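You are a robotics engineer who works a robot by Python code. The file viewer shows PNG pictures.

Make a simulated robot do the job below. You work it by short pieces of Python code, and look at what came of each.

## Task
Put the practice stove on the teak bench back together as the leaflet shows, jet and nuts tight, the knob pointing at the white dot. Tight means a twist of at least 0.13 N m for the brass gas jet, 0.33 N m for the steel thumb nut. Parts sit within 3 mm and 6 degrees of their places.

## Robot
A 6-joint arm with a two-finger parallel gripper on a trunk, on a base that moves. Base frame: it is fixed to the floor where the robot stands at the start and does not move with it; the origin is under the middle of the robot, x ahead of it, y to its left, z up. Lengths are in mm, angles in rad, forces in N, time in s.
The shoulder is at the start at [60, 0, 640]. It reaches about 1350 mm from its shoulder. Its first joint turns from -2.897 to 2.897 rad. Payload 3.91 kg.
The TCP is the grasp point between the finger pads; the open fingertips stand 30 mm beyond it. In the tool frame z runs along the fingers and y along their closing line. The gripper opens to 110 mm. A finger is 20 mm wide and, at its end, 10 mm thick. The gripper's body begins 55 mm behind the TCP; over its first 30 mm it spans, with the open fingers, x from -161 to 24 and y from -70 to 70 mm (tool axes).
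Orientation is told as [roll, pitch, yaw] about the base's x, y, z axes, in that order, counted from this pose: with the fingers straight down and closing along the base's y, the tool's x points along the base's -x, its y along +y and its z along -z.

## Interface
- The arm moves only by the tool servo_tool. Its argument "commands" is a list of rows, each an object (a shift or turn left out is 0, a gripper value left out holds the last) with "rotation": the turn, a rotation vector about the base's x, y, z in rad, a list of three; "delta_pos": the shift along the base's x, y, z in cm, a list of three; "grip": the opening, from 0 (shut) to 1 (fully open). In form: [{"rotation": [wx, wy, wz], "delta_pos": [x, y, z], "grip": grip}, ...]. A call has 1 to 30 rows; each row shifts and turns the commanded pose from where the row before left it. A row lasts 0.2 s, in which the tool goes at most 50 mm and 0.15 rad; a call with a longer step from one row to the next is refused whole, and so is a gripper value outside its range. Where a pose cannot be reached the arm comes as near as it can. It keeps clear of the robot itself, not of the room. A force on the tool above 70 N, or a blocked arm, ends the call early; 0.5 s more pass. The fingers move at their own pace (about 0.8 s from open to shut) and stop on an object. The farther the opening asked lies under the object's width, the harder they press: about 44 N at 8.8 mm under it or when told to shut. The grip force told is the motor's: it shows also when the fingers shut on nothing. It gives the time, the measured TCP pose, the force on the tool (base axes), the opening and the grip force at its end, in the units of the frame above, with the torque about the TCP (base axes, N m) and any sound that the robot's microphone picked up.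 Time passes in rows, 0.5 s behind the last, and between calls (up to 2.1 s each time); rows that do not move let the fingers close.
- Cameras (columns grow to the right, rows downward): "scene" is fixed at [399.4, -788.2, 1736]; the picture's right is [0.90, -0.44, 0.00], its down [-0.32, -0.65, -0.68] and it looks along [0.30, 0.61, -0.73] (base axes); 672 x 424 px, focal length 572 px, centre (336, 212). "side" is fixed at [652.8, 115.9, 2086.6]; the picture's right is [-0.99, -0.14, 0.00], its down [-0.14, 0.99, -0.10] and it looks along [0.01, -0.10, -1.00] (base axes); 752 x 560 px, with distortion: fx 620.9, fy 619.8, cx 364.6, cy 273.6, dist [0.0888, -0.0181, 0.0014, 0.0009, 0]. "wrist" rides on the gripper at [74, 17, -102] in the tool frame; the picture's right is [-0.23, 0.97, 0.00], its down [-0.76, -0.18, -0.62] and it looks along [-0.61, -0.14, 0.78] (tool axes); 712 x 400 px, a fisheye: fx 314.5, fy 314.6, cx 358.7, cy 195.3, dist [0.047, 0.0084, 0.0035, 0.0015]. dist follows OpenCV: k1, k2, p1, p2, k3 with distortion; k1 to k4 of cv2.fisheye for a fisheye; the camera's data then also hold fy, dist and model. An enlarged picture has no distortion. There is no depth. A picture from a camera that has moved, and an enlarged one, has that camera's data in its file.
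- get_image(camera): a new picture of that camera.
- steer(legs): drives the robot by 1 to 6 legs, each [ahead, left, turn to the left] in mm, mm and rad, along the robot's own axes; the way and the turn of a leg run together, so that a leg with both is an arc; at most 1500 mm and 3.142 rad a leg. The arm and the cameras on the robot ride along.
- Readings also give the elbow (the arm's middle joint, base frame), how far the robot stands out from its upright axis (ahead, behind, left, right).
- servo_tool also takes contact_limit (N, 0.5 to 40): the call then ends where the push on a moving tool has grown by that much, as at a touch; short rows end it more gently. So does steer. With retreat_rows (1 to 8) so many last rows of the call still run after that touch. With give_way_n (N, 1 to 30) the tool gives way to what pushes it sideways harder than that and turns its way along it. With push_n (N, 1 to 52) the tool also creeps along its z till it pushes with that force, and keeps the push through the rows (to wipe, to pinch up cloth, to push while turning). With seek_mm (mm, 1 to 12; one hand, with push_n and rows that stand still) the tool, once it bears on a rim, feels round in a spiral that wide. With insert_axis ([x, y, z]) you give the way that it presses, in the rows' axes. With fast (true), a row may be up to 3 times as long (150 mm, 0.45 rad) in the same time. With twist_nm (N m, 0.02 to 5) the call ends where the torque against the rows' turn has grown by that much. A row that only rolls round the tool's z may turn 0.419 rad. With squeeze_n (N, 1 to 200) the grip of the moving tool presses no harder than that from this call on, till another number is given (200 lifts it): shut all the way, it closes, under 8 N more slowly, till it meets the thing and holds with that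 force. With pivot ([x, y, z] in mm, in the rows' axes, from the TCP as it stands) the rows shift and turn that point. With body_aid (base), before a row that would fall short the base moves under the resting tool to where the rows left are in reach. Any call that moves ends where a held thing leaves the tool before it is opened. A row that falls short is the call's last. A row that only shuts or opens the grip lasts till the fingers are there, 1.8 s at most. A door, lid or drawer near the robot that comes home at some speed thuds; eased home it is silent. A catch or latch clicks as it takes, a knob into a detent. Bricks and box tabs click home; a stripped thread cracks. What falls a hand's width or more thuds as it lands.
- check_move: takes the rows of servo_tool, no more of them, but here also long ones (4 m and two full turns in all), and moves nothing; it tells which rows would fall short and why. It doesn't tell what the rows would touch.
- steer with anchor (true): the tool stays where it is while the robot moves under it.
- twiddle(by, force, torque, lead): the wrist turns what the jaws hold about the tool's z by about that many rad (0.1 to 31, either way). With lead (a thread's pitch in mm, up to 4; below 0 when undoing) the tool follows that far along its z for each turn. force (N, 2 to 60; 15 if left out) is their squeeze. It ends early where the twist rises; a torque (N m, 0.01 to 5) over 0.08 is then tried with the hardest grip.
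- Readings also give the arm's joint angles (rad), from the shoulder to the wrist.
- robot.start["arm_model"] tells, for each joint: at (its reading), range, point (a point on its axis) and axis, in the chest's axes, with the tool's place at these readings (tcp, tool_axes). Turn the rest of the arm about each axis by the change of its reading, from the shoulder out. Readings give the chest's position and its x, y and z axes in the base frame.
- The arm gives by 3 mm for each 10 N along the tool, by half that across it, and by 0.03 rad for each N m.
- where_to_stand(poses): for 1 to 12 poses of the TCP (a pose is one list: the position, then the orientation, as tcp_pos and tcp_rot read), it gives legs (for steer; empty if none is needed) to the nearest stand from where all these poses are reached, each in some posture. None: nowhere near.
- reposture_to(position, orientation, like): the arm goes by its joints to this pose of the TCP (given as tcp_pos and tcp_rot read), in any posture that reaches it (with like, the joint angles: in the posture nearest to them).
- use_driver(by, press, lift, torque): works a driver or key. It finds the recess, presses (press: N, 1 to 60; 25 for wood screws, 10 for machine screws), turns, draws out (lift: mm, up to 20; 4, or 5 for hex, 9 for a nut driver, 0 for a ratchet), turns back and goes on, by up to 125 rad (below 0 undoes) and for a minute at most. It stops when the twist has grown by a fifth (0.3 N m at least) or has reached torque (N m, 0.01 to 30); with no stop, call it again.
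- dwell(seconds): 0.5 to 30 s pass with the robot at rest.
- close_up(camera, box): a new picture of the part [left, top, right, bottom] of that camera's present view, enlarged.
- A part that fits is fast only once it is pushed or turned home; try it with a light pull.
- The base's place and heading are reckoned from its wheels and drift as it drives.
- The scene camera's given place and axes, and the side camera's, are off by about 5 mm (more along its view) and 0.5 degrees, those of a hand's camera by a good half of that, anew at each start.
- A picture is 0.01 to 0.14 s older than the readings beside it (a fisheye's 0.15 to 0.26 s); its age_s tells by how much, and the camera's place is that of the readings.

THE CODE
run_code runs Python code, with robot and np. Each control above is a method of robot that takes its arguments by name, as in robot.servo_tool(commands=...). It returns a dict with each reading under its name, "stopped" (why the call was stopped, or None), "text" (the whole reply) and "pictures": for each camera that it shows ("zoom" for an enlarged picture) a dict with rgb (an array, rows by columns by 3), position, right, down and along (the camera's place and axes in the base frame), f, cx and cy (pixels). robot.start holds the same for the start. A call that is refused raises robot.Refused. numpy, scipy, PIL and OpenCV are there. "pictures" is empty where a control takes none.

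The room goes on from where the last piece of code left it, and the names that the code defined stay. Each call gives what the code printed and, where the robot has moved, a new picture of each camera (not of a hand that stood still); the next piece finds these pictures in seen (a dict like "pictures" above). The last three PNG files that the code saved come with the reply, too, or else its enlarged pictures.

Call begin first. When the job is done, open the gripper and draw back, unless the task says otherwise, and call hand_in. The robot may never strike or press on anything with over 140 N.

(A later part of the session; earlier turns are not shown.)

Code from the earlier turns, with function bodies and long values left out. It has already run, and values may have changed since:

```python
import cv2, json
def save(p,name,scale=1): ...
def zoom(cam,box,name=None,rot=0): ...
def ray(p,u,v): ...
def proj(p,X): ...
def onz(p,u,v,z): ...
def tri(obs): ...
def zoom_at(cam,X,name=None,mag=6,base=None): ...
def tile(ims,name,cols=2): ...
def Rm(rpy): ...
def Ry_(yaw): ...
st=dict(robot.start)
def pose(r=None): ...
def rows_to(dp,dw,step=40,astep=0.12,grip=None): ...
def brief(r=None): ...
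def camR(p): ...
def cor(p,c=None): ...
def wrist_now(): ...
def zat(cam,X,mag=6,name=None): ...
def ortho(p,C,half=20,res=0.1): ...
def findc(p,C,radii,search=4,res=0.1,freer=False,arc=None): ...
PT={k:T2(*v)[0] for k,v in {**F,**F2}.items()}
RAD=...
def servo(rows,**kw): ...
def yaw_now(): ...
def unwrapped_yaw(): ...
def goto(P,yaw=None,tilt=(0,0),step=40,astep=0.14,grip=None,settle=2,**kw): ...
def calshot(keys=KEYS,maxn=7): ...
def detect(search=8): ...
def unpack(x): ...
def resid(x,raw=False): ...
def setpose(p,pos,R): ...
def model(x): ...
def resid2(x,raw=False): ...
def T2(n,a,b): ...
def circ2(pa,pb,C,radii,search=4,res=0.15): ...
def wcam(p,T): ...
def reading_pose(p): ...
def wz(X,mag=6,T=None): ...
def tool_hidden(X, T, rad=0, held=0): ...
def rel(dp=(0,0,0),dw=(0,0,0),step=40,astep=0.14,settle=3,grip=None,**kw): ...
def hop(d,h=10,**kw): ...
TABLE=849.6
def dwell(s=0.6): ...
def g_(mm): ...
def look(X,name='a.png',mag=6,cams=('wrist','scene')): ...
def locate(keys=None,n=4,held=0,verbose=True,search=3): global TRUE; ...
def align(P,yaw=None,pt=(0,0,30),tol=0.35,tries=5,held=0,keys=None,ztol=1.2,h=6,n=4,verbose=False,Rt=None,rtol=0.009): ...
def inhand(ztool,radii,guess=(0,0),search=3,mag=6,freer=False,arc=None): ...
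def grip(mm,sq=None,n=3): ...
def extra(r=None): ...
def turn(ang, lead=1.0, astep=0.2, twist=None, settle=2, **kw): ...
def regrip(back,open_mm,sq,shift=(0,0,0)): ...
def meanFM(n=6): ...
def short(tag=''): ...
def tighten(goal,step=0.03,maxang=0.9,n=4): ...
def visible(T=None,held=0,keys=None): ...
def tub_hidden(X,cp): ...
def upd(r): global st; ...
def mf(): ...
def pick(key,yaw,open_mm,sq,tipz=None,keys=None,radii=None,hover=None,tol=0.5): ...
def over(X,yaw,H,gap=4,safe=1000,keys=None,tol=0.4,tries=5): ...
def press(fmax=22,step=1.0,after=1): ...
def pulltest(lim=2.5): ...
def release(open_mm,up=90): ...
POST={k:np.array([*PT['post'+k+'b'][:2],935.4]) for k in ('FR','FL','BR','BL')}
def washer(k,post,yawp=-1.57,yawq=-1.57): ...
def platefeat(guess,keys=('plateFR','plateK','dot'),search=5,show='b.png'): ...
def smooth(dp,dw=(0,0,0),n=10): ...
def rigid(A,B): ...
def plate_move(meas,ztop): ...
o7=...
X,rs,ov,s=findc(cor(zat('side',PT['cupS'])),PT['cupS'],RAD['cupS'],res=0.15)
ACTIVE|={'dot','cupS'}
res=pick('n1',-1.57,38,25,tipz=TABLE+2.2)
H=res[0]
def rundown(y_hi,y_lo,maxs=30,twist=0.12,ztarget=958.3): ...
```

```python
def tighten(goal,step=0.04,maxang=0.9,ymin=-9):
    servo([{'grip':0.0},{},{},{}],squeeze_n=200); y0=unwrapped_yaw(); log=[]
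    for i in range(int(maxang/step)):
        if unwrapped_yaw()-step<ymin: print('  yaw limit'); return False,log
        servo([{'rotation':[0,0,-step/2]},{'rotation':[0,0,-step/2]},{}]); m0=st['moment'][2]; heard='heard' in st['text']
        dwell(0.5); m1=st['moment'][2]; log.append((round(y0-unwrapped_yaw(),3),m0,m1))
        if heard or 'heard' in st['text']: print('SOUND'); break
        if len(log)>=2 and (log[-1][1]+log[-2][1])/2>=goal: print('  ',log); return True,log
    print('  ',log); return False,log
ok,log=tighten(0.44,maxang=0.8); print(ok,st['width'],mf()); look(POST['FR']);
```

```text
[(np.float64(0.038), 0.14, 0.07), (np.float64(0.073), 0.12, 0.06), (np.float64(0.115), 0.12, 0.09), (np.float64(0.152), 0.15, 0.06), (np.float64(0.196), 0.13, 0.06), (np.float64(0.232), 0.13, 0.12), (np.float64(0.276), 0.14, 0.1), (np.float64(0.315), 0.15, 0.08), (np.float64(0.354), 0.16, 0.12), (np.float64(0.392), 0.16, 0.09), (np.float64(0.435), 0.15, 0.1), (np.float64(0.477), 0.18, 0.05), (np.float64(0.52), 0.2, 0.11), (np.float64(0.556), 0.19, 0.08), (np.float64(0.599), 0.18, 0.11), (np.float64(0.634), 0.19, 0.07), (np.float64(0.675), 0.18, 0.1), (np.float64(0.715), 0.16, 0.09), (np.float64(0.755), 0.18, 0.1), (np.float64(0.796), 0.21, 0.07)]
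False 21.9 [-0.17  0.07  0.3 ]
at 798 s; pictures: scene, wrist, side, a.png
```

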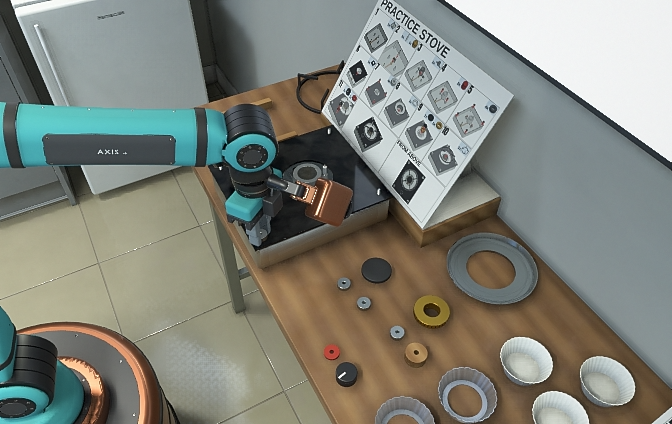

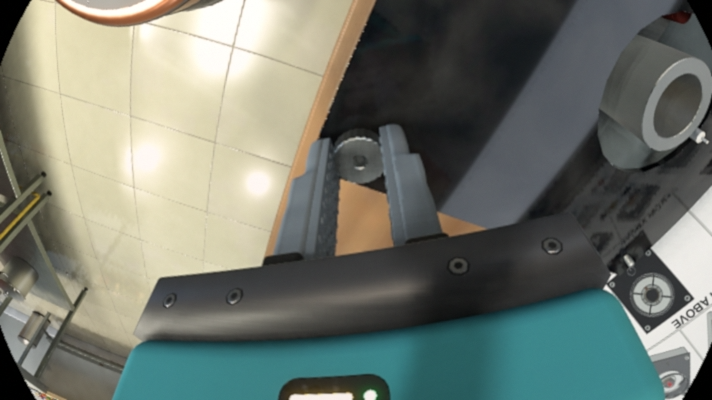

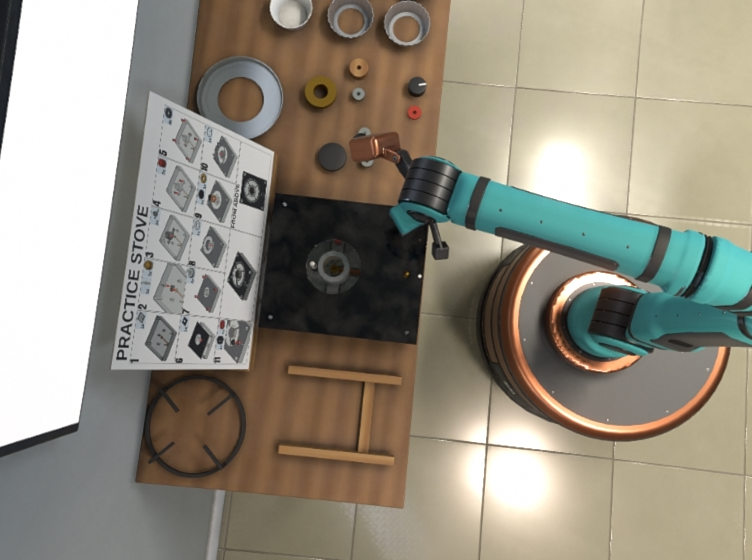

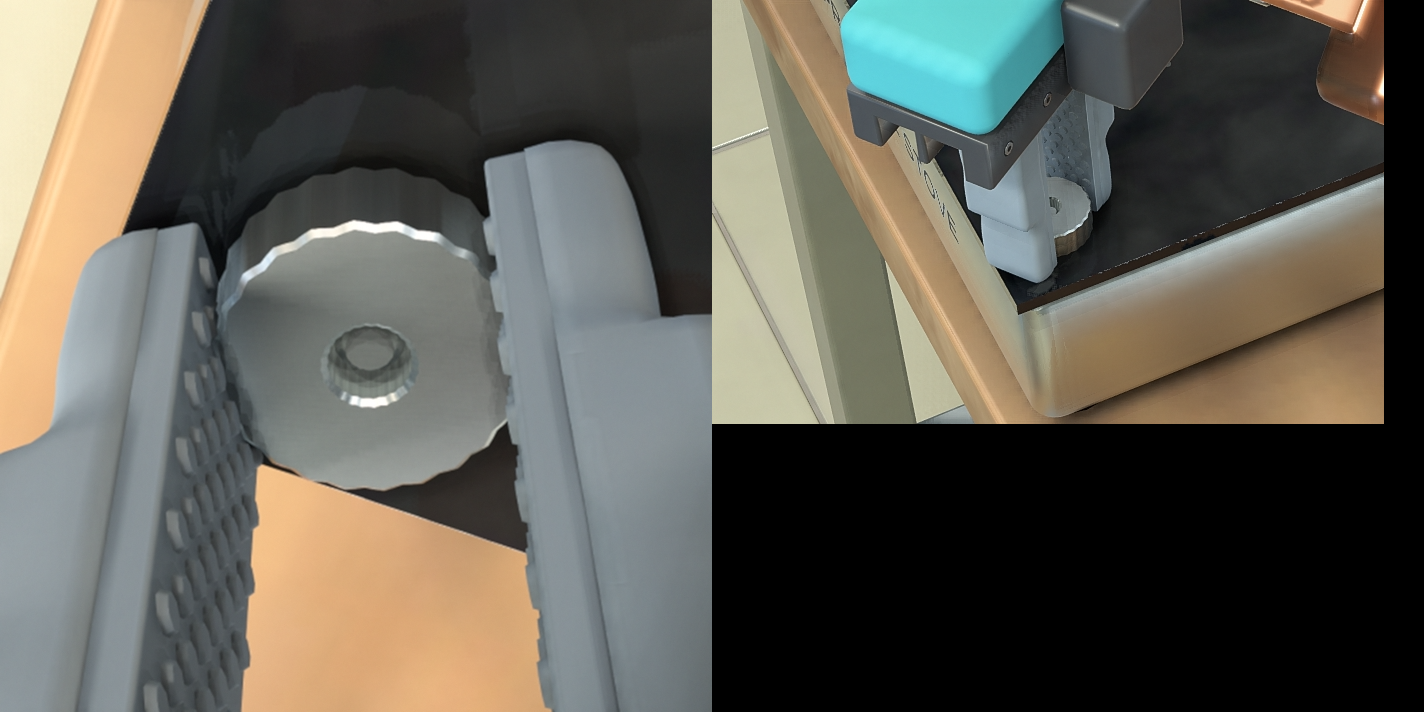

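```python
def tighten(goal,step=0.08,maxang=0.9,ymin=-9):
    servo([{'grip':0.0},{},{},{}],squeeze_n=200); y0=unwrapped_yaw(); log=[]
    for i in range(int(maxang/step)):
        if unwrapped_yaw()-step<ymin: print('  yaw limit',log); return False,log
        s=step if (not log or log[-1][1]<goal-0.1) else step/2
        servo([{'rotation':[0,0,-s/2]},{'rotation':[0,0,-s/2]},{}]); m0=st['moment'][2]; heard='heard' in st['text']
        dwell(0.5); m1=st['moment'][2]; log.append((round(float(y0-unwrapped_yaw()),2),m0,m1))
        if heard or 'heard' in st['text']: print('SOUND',log); raise RuntimeError('sound')
        if m0>goal+0.08 or (len(log)>=2 and (log[-1][1]+log[-2][1])/2>=goal): print('  ',log); return True,log
    print('  ',log); return False,log
ok,log=tighten(0.44,maxang=2.4,ymin=-3.0); print(ok,st['width'],mf()); look(POST['FR']);
```

```text
[(0.08, 0.22, 0.09), (0.16, 0.23, 0.06), (0.24, 0.23, 0.16), (0.32, 0.25, 0.1), (0.4, 0.29, 0.14), (0.48, 0.27, 0.11), (0.56, 0.28, 0.15), (0.64, 0.27, 0.09), (0.72, 0.27, 0.13), (0.8, 0.32, 0.13), (0.88, 0.3, 0.13), (0.96, 0.31, 0.14), (1.04, 0.3, 0.14), (1.11, 0.35, 0.17), (1.16, 0.38, 0.18), (1.2, 0.41, 0.19), (1.24, 0.35, 0.19), (1.28, 0.32, 0.19), (1.36, 0.3, 0.16), (1.44, 0.43, 0.18), (1.48, 0.43, 0.2), (1.52, 0.38, 0.15), (1.56, 0.44, 0.25), (1.6, 0.47, 0.25)]
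True 22.0 [ 5.23  1.49 -0.03]
at 831 s; pictures: scene, wrist, side, a.png
```

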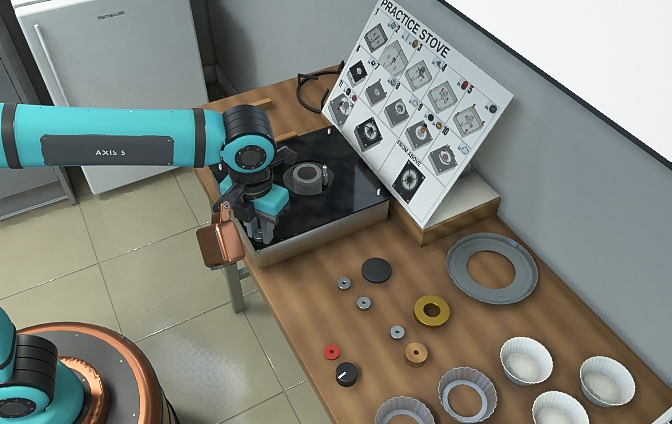

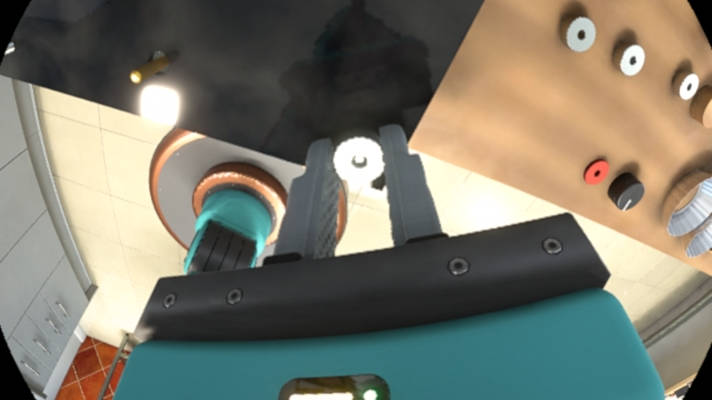

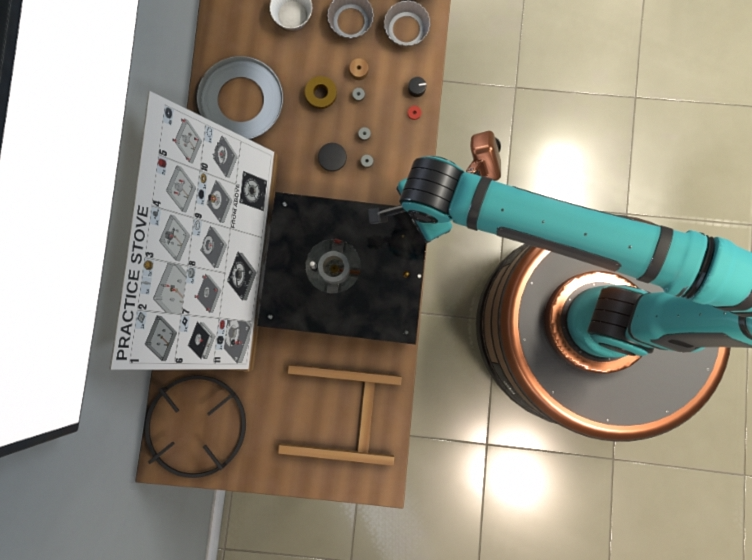

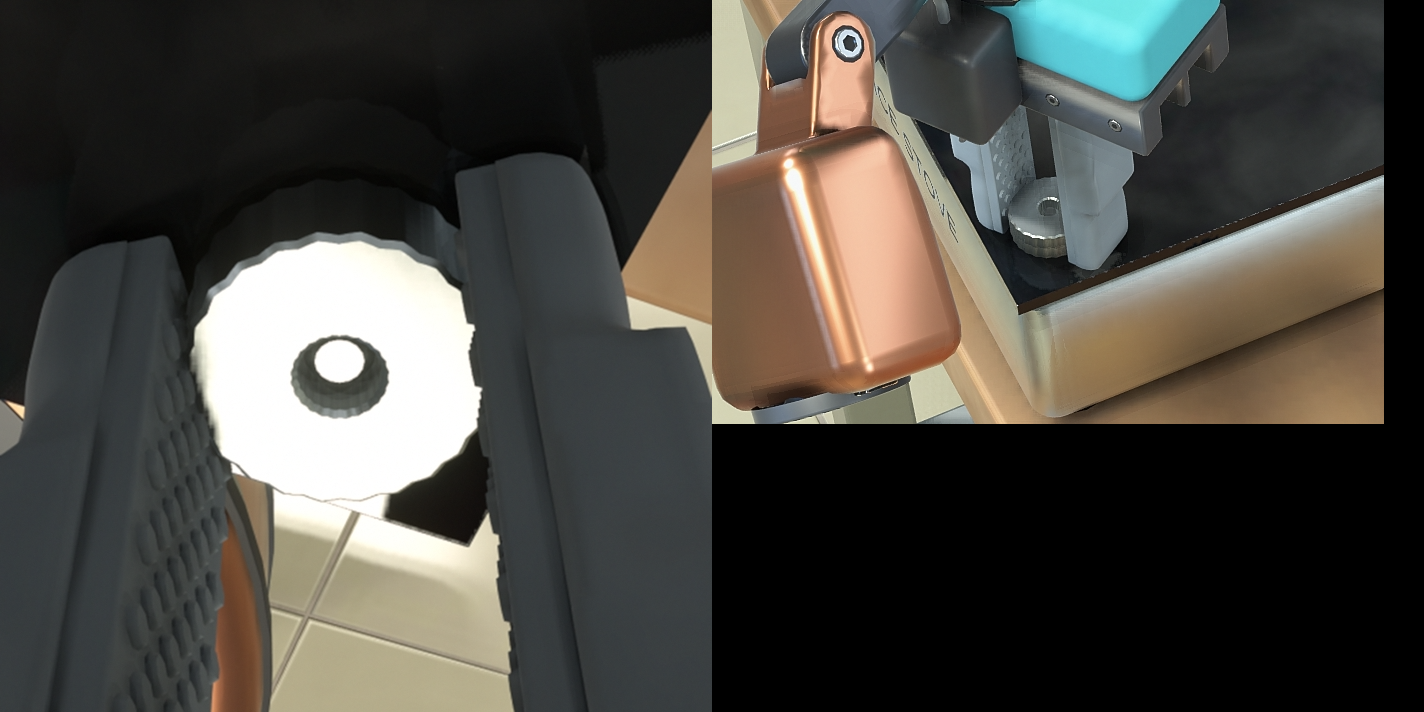

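```python
release(33,90); goto([660,-260,1050],-1.57); dwell()
def stove_pose(show='b.png',keys=None):
    global PT
    ims=[];A=[];B=[]
    for k in keys or ['top'+q for q in POST]+['dot']:
        X,rs,ov,s=findc(cor(zat('side',PT[k])),PT[k],RAD[k],search=4); ims.append(cv2.resize(ov,(200,200))); print(k,X,X-PT[k],round(s,1)); A.append(PT[k].copy());B.append(X)
    tile(ims,show,5); return A,B
A,B=stove_pose()
```

```text
topFR [ 579.01 -110.95  935.4 ] [-0.26  0.08  0.  ] 6.7
topFL [573.06 103.09 935.4 ] [0.18 0.1  0.  ] 5.4
topBR [ 833.38 -103.89  935.4 ] [ 0.14 -0.31  0.  ] 4.4
topBL [827.31 110.23 935.4 ] [ 0.23 -0.31  0.  ] 4.7
dot [562.96  -4.57 926.22] [ 1.47 -0.19  0.  ] 7.4
at 838 s; pictures: scene, wrist, side, b.png
```

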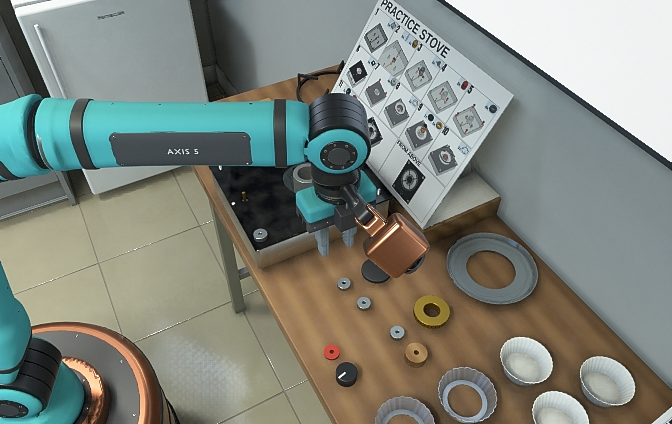

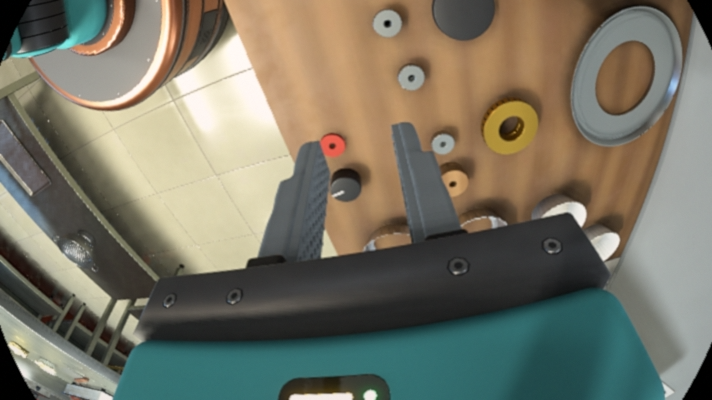

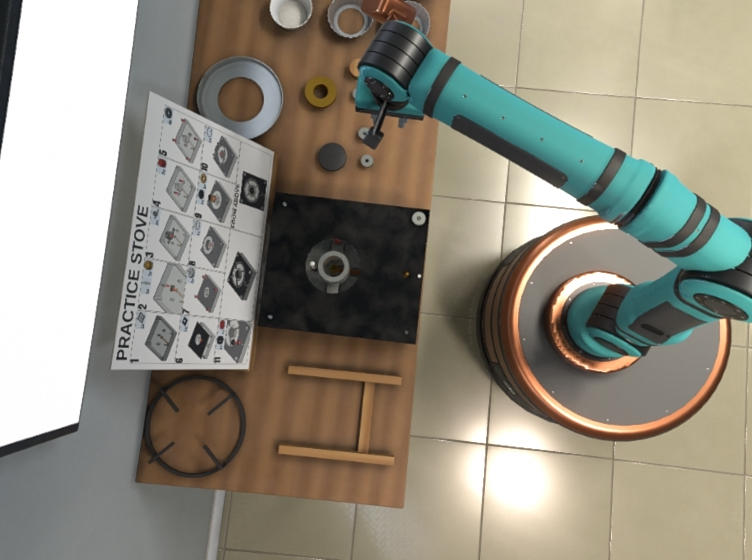

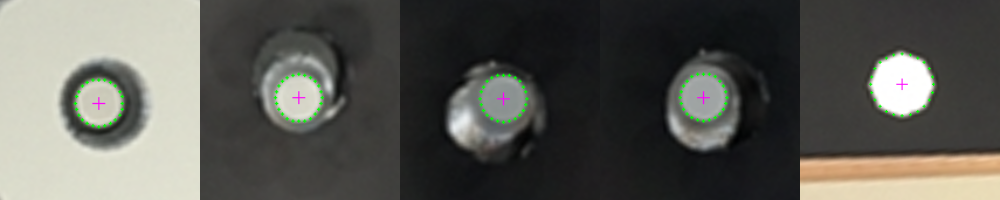

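```python
PT['dot']=B[4]
res=pick('n2',-1.57,38,25,tipz=TABLE+2.2); H=res[0]; print(H)
rel((0,0,110)); goto([657,-14,1030],1.57); dwell(); P,R=pose()
p=zat('side',P+[0,90,100],mag=3); im,n=ortho(cor(p),[P[0],P[1]+90,P[2]+110],130,0.33); im=im.copy()
for x in range(-120,121,20): cv2.line(im,(0,int(n-x/0.33)),(2*n,int(n-x/0.33)),(255,255,0) if x==0 else (90,90,255),1); cv2.putText(im,str(x),(2,int(n-x/0.33)-2),0,0.4,(255,255,255))
for y in range(-40,221,20): cv2.line(im,(int(n-(y-90)/0.33),0),(int(n-(y-90)/0.33),2*n),(255,255,0) if y==0 else (90,90,255),1); cv2.putText(im,str(y),(int(n-(y-90)/0.33)+1,12),0,0.4,(255,255,255))
tile([im,zat('scene',P+[0,60,80],mag=2.5)['rgb']],'a.png')
```

```text
align err [1.29 0.86 1.31] rot [0.79 3.08 5.67]
  align err [ 0.07 -0.   -0.86] rot [-0.32  3.5   6.72]
locate ['n2'] P [ 693.71 -227.31  882.27] rpy(mrad) [    4.82     0.99 -1575.53] d [-0.75 -0.26  0.22] maxres 0.01
in tool before grip [-0.71 -0.25 21.37] tip z 852.2682853978243
w 24.1 gf 26.0 [0.5, -0.4, 0.4]
in hand [-1.54 -0.02 21.37] w 24.1
[-1.54 -0.02 32.67]
at 859 s; pictures: scene, wrist, side, hand.png, a.png
```

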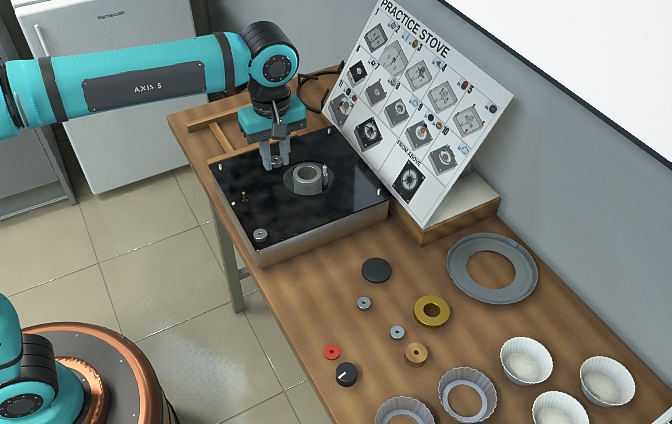

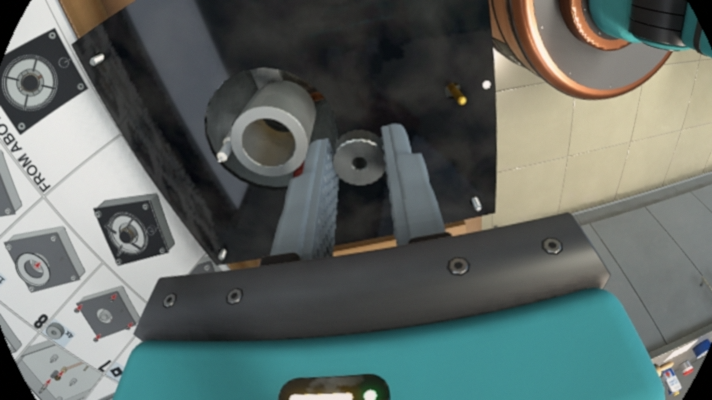

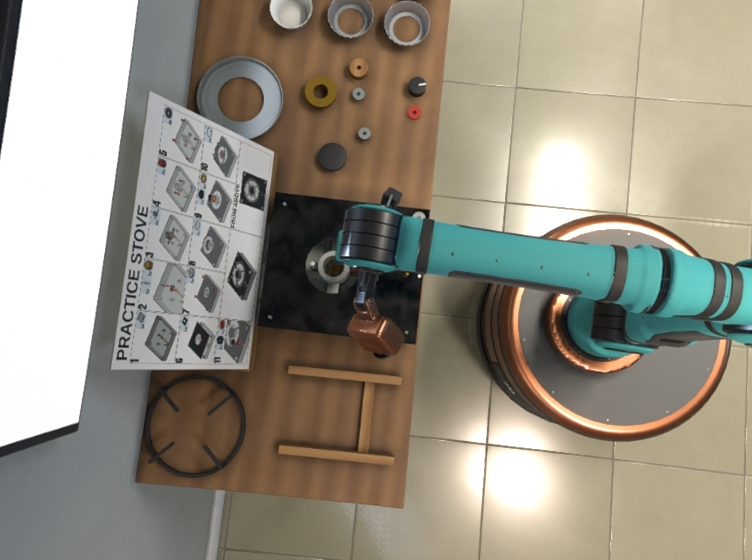

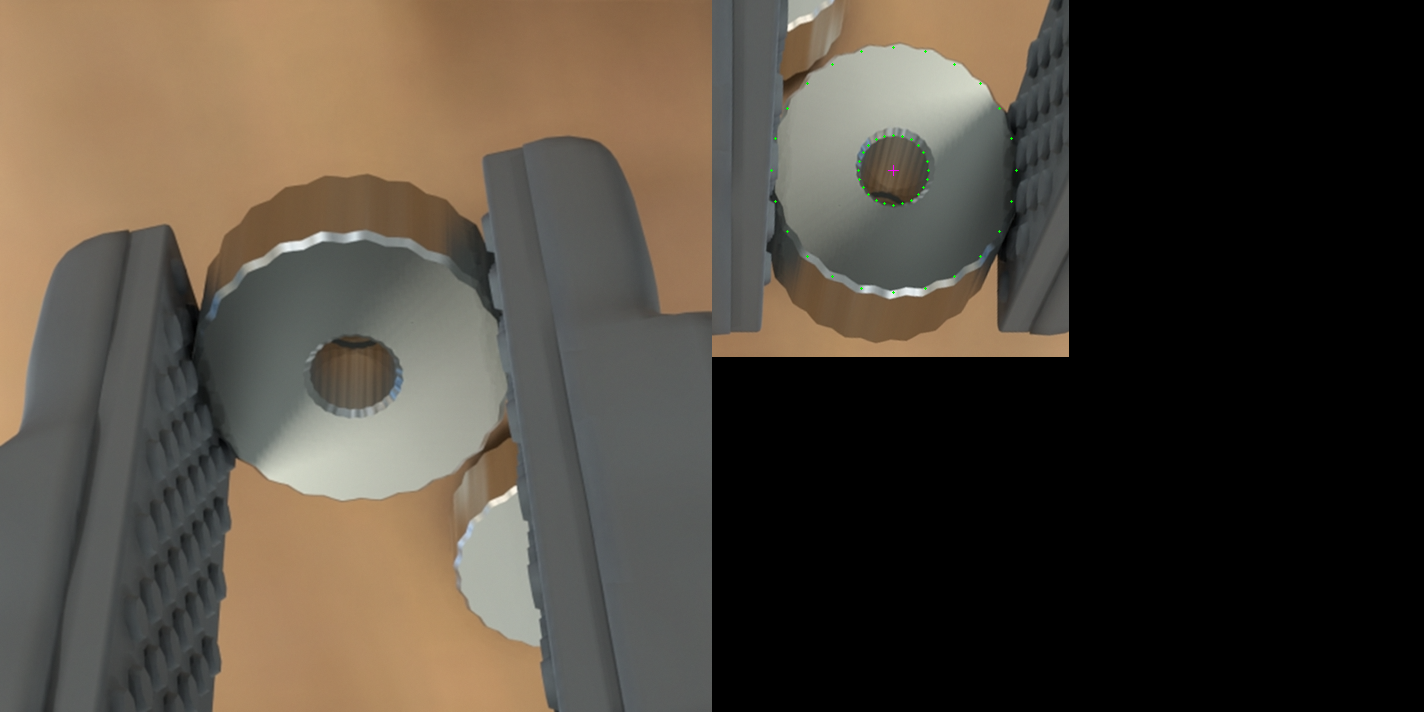

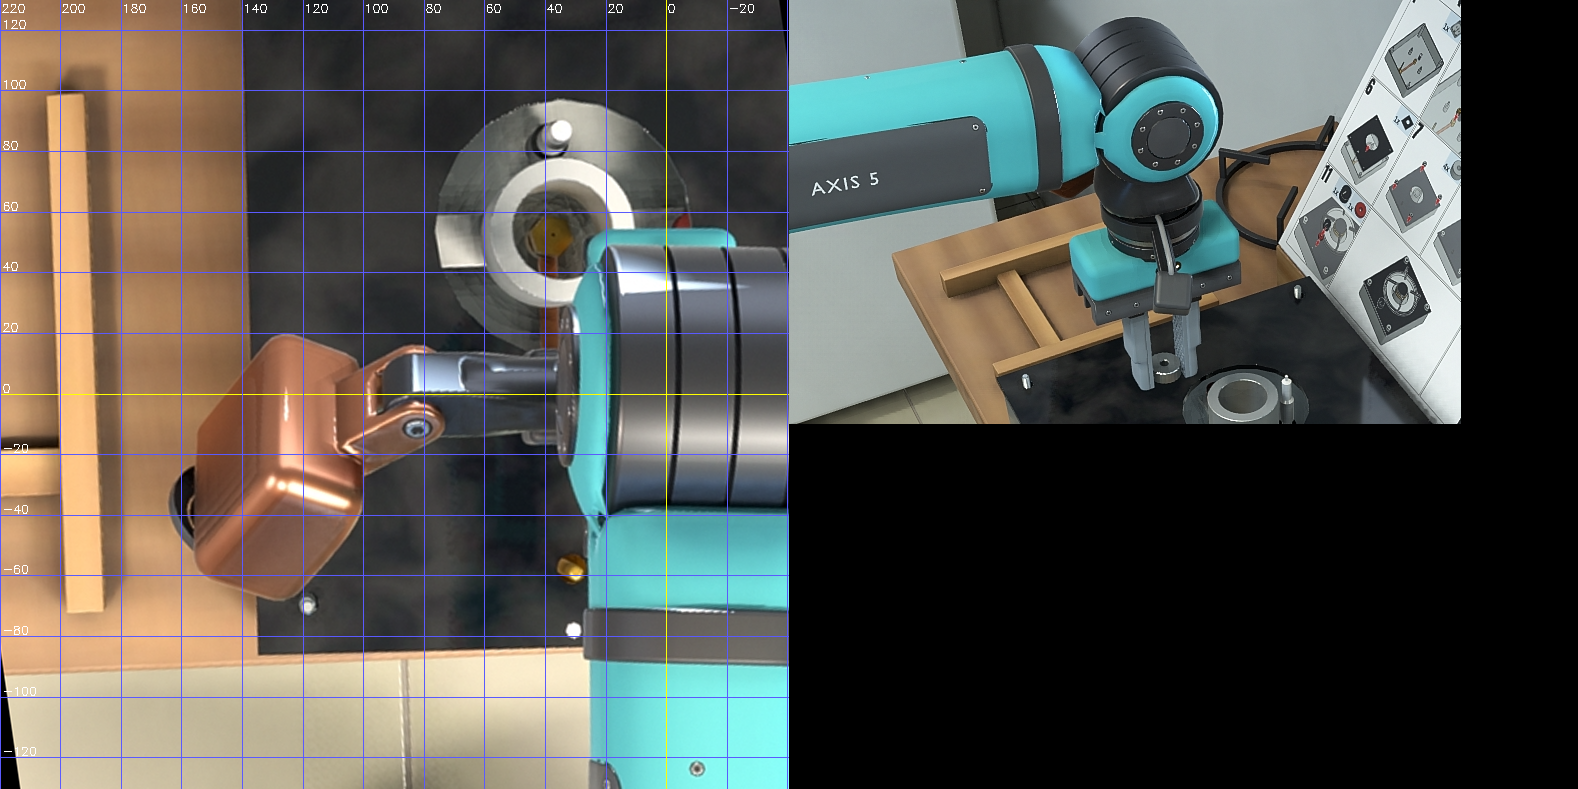

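```python
def nut_on(post,H,y_hi,y_lo):
    T=over(POST[post],y_hi,H,gap=32,safe=1030,keys=['top'+post],tol=0.35)
    rel((0,0,-28),step=5,settle=1,contact_limit=6)
    if st['stopped']: return False
    r=rel((0,0,-14),step=0.8,contact_limit=3); dwell(); zb=st['tcp_pos'][2]-H[2]; print(mf(),'nut bottom',zb)
    if zb>931.5: look(POST[post]); return False
    piv=pose()[1]@np.array([H[0],H[1]-0.2,0]); piv[2]=0
    rel((0,0,-0.6),step=0.6,settle=1)
    turn(y_hi-y_lo,twist=0.12,astep=0.15,pivot=[float(x) for x in piv]); short('first'); print(mf())
    ecc=pose()[1]@np.array([H[0],H[1]-0.2,0]); ecc[2]=0
    if st['stopped']: look(POST[post]); return False
    servo([{'grip':g_(33)},{}]); rel(ecc,step=5,settle=1)
    return True
goto([760,110,1040],3.0)
ok=nut_on('BL',H,3.0,1.15); print(ok); dwell(); look(POST['BL']);
```

```text
locate ['topBL'] P [ 826.55  109.03 1007.1 ] rpy(mrad) [  -4.92    0.37 3004.51] d [-0.22  0.76  0.16] maxres 0.01
  align err [ 2.02  1.12 -7.03] rot [-4.82  1.05 -4.52]
locate ['topBL'] P [ 828.81  111.07 1000.36] rpy(mrad) [  -3.81    1.02 3004.46] d [-0.39 -0.73  0.07] maxres 0.01
  align err [-0.26 -0.87 -0.29] rot [-3.63  1.54 -4.47]
locate ['topBL'] P [828.4  109.9  999.92] rpy(mrad) [  -4.5    0.8 3002.8] d [-0.12  0.42  0.11] maxres 0.01
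  align err [0.15 0.27 0.15] rot [-4.34  1.42 -2.8 ]
STOPPED: stopped in row 15: the force on the tool changed by as much as was asked; the commanded pose now lies on the row's line, as far along as the tool got
[-1.07  0.63 -0.21] nut bottom 927.7317146021757
first z 959.2 yaw 1.15 F [3.7, 2.9, 1.1] Mz 0.01 w 23.8 []
[3.34 3.47 0.61]
True
at 881 s; pictures: scene, wrist, side, b.png, a.png
```

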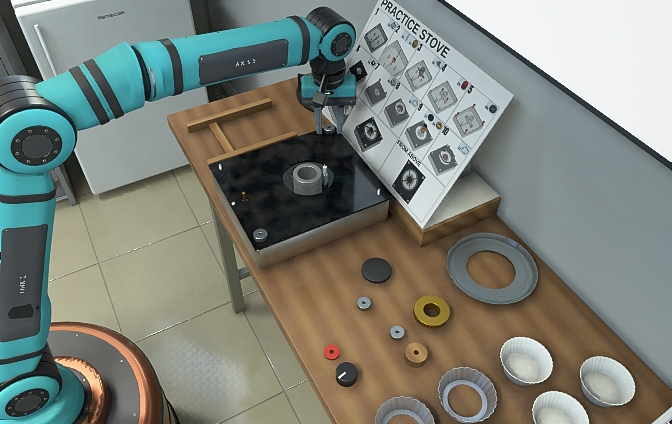

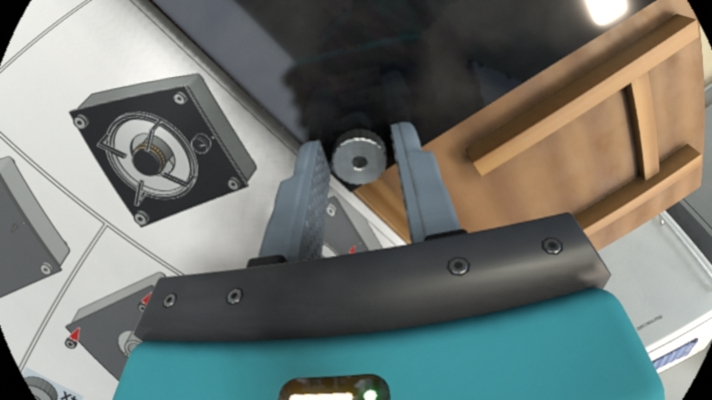

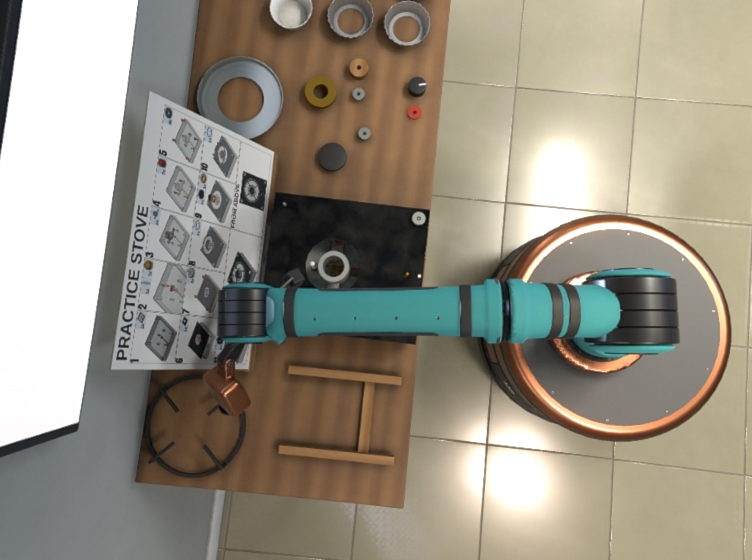

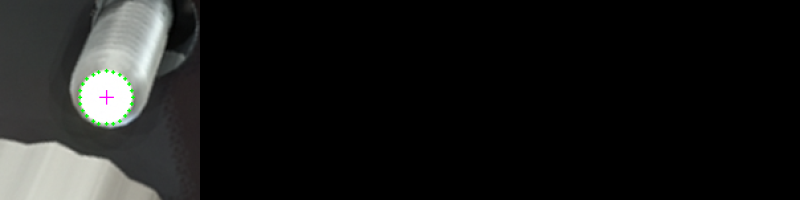

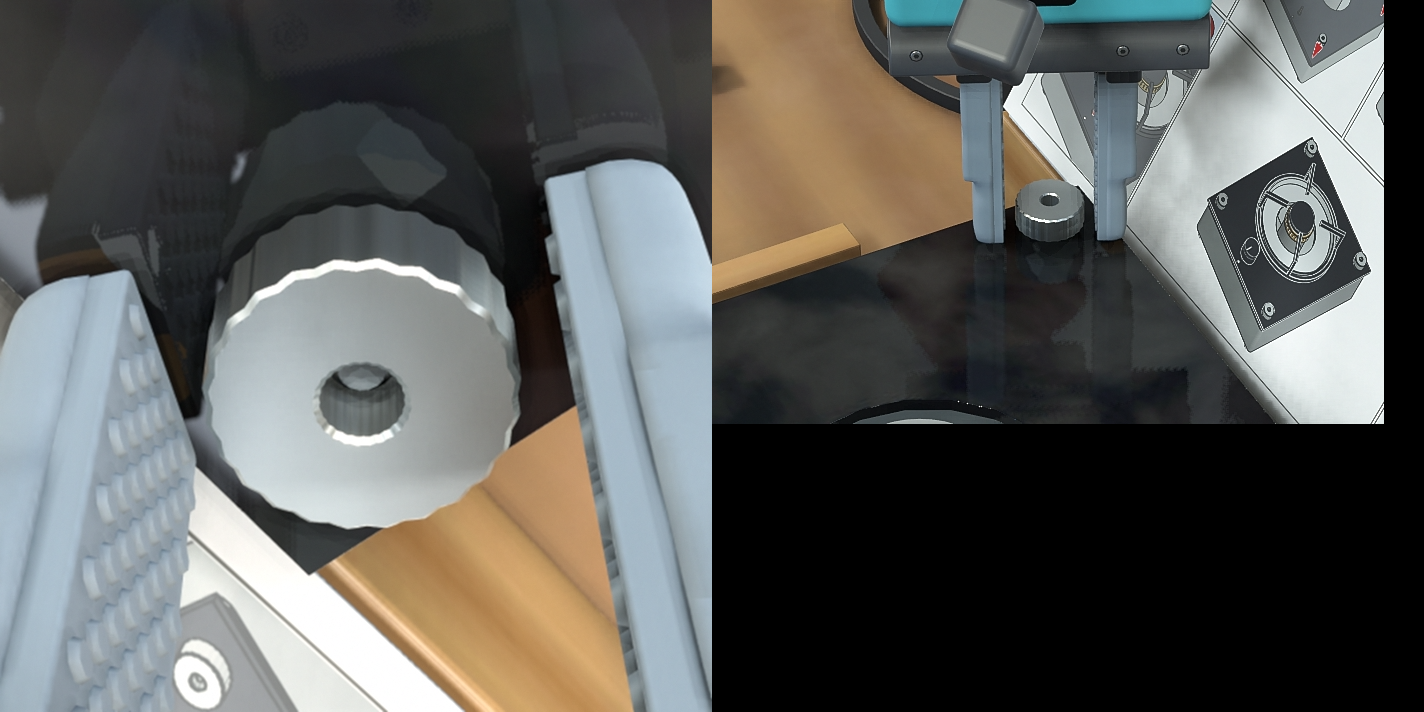

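```python
def tighten_all(y_hi,y_lo,goal=0.5):
    for j in range(4):
        if unwrapped_yaw()<y_hi-0.25:
            regrip(y_hi-unwrapped_yaw(),33,15)
        ok,log=tighten(goal,maxang=6,ymin=y_lo)
        if ok: return True
    return False
ok=rundown(3.0,1.15,maxs=16); print(ok)
if ok: print(tighten_all(3.0,1.15)); print(mf(),st['width'])
look(POST['BL']);
```

```text
turn 1.9 z 957.9 yaw 1.14 F [2.4, 0.9, 0.2] Mz 0.02 w 22.4 []
turn 3.7 z 958.4 yaw 1.15 F [1.7, 0.3, 1.2] Mz 0.06 w 24.1 []
turn 5.6 z 958.0 yaw 1.14 F [3.4, 2.1, -0.2] Mz 0.01 w 23.9 []
turn 7.4 z 958.8 yaw 1.15 F [3.8, 3.5, -0.3] Mz 0.06 w 22.8 []
turn 9.3 z 958.8 yaw 1.15 F [2.3, -0.1, 0.2] Mz 0.02 w 24.1 []
turn 11.1 z 958.6 yaw 1.15 F [1.9, 0.2, -0.1] Mz 0.01 w 23.7 []
turn 13.0 z 958.4 yaw 1.15 F [0.7, -0.5, -0.2] Mz 0.01 w 22.6 []
turn 14.8 z 958.3 yaw 1.15 F [2.4, 2.3, 0.1] Mz 0.01 w 24.2 []
STOPPED: stopped in row 12: the torque grew by the amount asked; the commanded pose is now the measured one
turn 16.4 z 959.3 yaw 1.39 F [3.3, -0.2, 0.6] Mz -0.03 w 24.0 []
True
  yaw limit [(0.08, 0.16, 0.08), (0.16, 0.17, 0.11), (0.24, 0.18, 0.06), (0.33, 0.17, 0.08), (0.4, 0.15, 0.05), (0.48, 0.13, 0.06), (0.56, 0.21, 0.08), (0.64, 0.16, 0.09), (0.72, 0.17, 0.08), (0.8, 0.19, 0.09), (0.88, 0.18, 0.08), (0.96, 0.24, 0.1), (1.04, 0.18, 0.1), (1.12, 0.22, 0.11), (1.2, 0.24, 0.04), (1.28, 0.19, 0.12), (1.36, 0.23, 0.14), (1.44, 0.23, 0.15), (1.52, 0.24, 0.1), (1.6, 0.27, 0.1), (1.68, 0.3, 0.17), (1.76, 0.3, 0.17), (1.84, 0.31, 0.07)]
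   [(0.07, 0.3, 0.15), (0.15, 0.29, 0.17), (0.23, 0.34, 0.15), (0.31, 0.37, 0.15), (0.4, 0.35, 0.18), (0.48, 0.4, 0.18), (0.51, 0.36, 0.15), (0.59, 0.39, 0.2), (0.67, 0.37, 0.18), (0.75, 0.39, 0.18), (0.83, 0.42, 0.2), (0.88, 0.41, 0.23), (0.91, 0.47, 0.21), (0.95, 0.42, 0.19), (0.99, 0.48, 0.21), (1.03, 0.48, 0.25), (1.08, 0.46, 0.23), (1.11, 0.46, 0.19), (1.15, 0.49, 0.27), (1.19, 0.5, 0.25), (1.23, 0.52, 0.26)]
True
[ 1.92 -0.12 -0.17] 22.5
at 1019 s; pictures: scene, wrist, side, a.png
```

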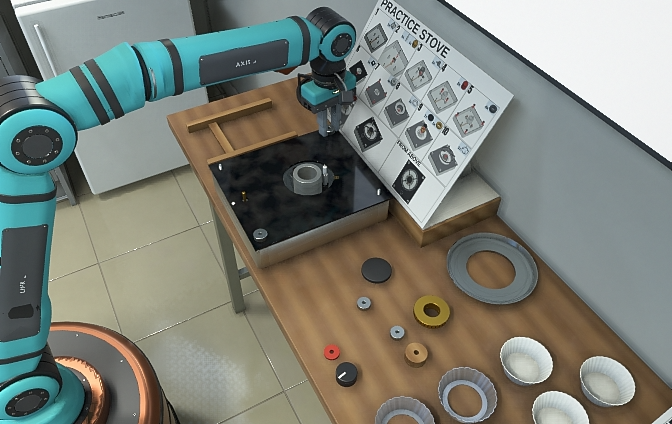

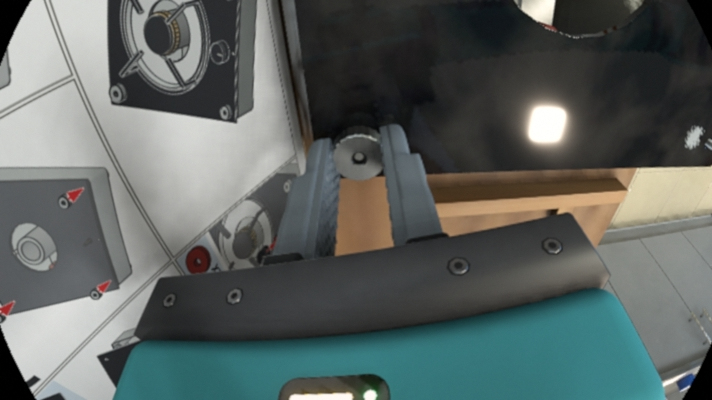

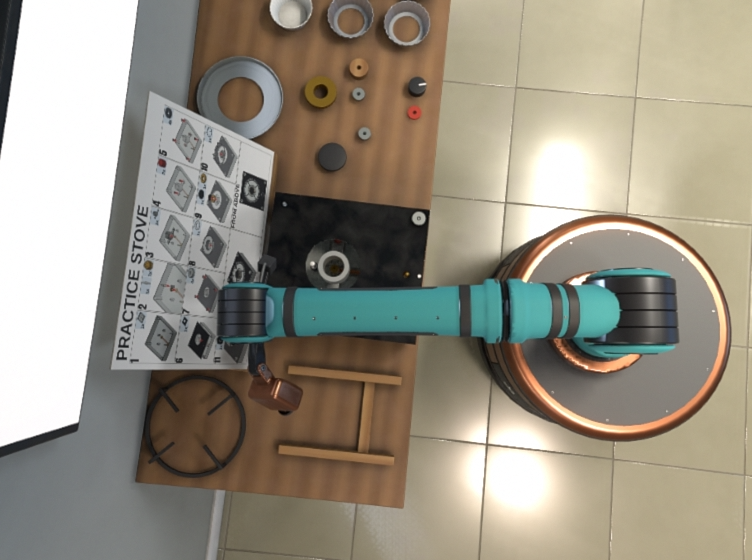

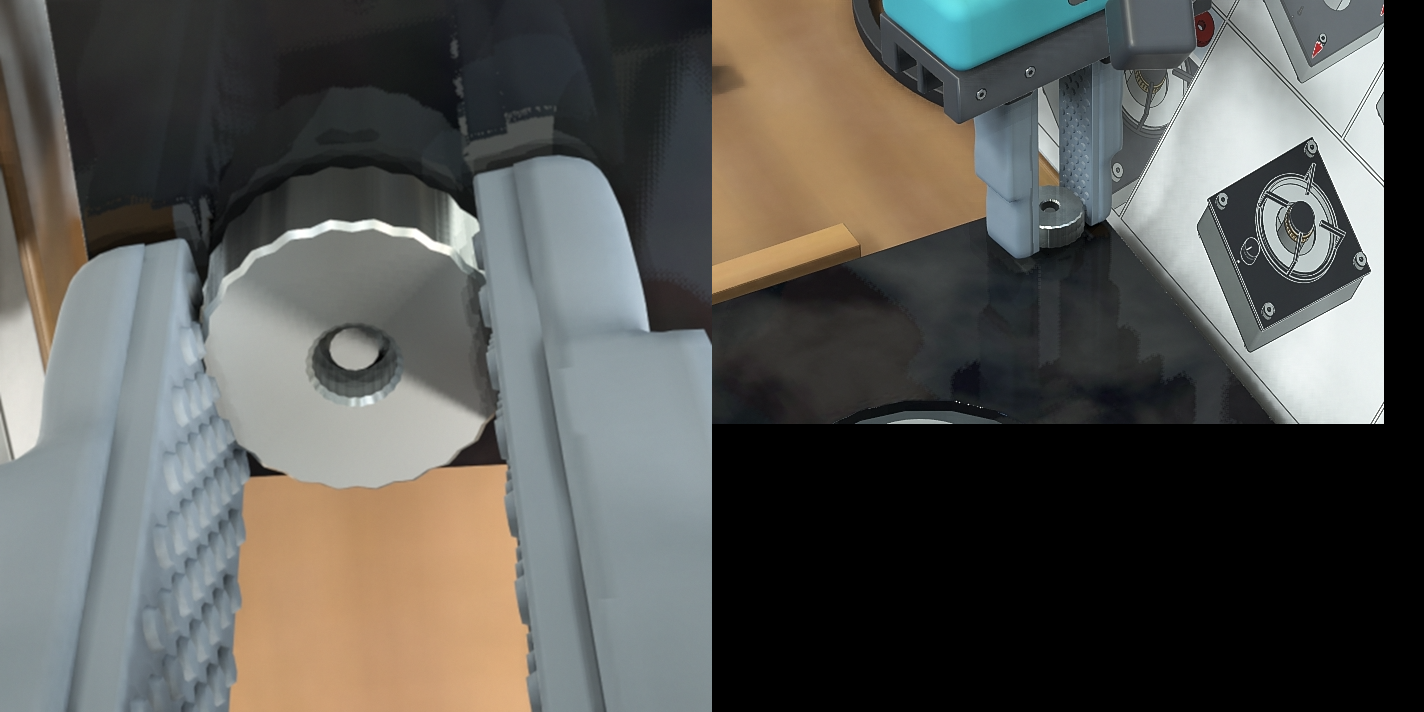

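```python
release(33,90); goto([740,0,1050],1.57)
res=pick('n3',-1.57,38,25,tipz=TABLE+2.2); H=res[0]; print(H)
rel((0,0,120)); goto([720,-150,1040],2.75)
ok=nut_on('BR',H,2.8,1.15); print(ok)
if ok:
    ok=rundown(2.8,1.15,maxs=16); print(ok)
if ok: print(tighten_all(2.8,1.15)); print(mf(),st['width'])
look(POST['BR']);
```

```text
align err [ 0.49 -0.39 -0.29] rot [-0.67  0.43 -0.81]
  align err [ 0.82 -0.49  0.19] rot [-2.59  1.12 -1.08]
  align err [-0.55 -0.21 -0.1 ] rot [-1.63  1.16 -1.86]
  align: not within tolerance
locate ['n3'] P [ 705.96 -283.31  880.38] rpy(mrad) [    0.77     1.21 -1567.59] d [-0.04 -0.76  0.31] maxres 0.01
in tool before grip [ 0.22  0.28 19.47] tip z 850.3797066140908
w 24.0 gf 26.1 [0.7, 0.3, 1.9]
in hand [ 0.72  0.26 19.47] w 24.0
[ 0.72  0.26 30.78]
locate ['topBR'] P [ 833.56 -104.78 1006.49] rpy(mrad) [  -1.15    1.42 2802.58] d [0.22 0.71 0.02] maxres 0.01
  align err [-0.97  1.66 -8.31] rot [-0.61  1.72 -2.58]
locate ['topBR'] P [ 832.57 -103.05  997.56] rpy(mrad) [  -0.19    1.7  2802.94] d [ 0.5  -0.13 -0.18] maxres 0.01
  align err [ 0.02 -0.04  0.62] rot [ 0.39  1.67 -2.94]
STOPPED: stopped in row 14: the force on the tool changed by as much as was asked; the commanded pose now lies on the row's line, as far along as the tool got
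[-0.59  0.07 -1.39] nut bottom 928.9202933859093
first z 960.5 yaw 1.16 F [-1.1, -0.5, 1.3] Mz 0.01 w 24.0 []
[-1.6   0.49  1.4 ]
True
turn 1.7 z 958.3 yaw 1.15 F [-3.0, -2.5, 1.4] Mz 0.02 w 24.1 []
turn 3.3 z 957.1 yaw 1.15 F [-1.4, 0.1, 0.5] Mz -0.01 w 24.2 []
turn 5.0 z 958.6 yaw 1.15 F [-1.5, 1.1, 0.2] Mz -0.03 w 23.8 []
turn 6.6 z 958.8 yaw 1.15 F [-1.0, 1.1, 1.3] Mz 0.02 w 23.0 []
turn 8.3 z 958.7 yaw 1.15 F [-1.8, 0.1, -0.5] Mz 0.02 w 22.6 []
turn 9.9 z 959.1 yaw 1.15 F [-1.4, -0.3, 0.2] Mz 0.04 w 22.7 []
turn 11.5 z 960.0 yaw 1.15 F [-1.6, -0.2, 0.4] Mz 0.0 w 22.6 []
turn 13.2 z 957.7 yaw 1.15 F [-0.7, -1.5, 0.9] Mz 0.03 w 22.6 []
turn 14.8 z 956.4 yaw 1.15 F [-1.3, 0.4, -4.2] Mz 0.03 w 22.7 []
turn 16.5 z 958.6 yaw 1.15 F [-1.6, 0.9, 0.8] Mz 0.01 w 22.9 []
STOPPED: stopped in row 7: the torque grew by the amount asked; the commanded pose is now the measured one
turn 17.3 z 957.6 yaw 1.96 F [-0.3, 0.3, 1.7] Mz -0.09 w 22.7 []
True
  yaw limit [(0.08, 0.13, 0.05), (0.16, 0.12, 0.08), (0.24, 0.14, 0.06), (0.31, 0.18, 0.07), (0.4, 0.19, 0.08), (0.48, 0.16, 0.05), (0.56, 0.19, 0.12), (0.64, 0.2, 0.09), (0.72, 0.24, 0.1), (0.79, 0.09, 0.08), (0.88, 0.19, 0.1), (0.96, 0.24, 0.11), (1.04, 0.24, 0.13), (1.12, 0.25, 0.16), (1.2, 0.27, 0.12), (1.27, 0.28, 0.12), (1.35, 0.25, 0.16), (1.44, 0.32, 0.15), (1.51, 0.31, 0.11), (1.6, 0.3, 0.11)]
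   [(0.07, 0.39, 0.41), (0.15, 0.47, 0.47), (0.2, 0.46, 0.24), (0.23, 0.38, 0.34), (0.32, 0.26, 0.01), (0.39, 0.45, 0.45), (0.43, 0.39, 0.16), (0.51, 0.43, 0.39), (0.55, 0.23, 0.31), (0.63, 0.35, 0.33), (0.71, 0.49, 0.32), (0.75, 0.45, 0.46), (0.79, 0.5, 0.38), (0.83, 0.51, 0.26)]
True
[-2.92 -2.81  0.93] 21.9
at 1204 s; pictures: scene, wrist, side, hand.png, b.png, a.png
```

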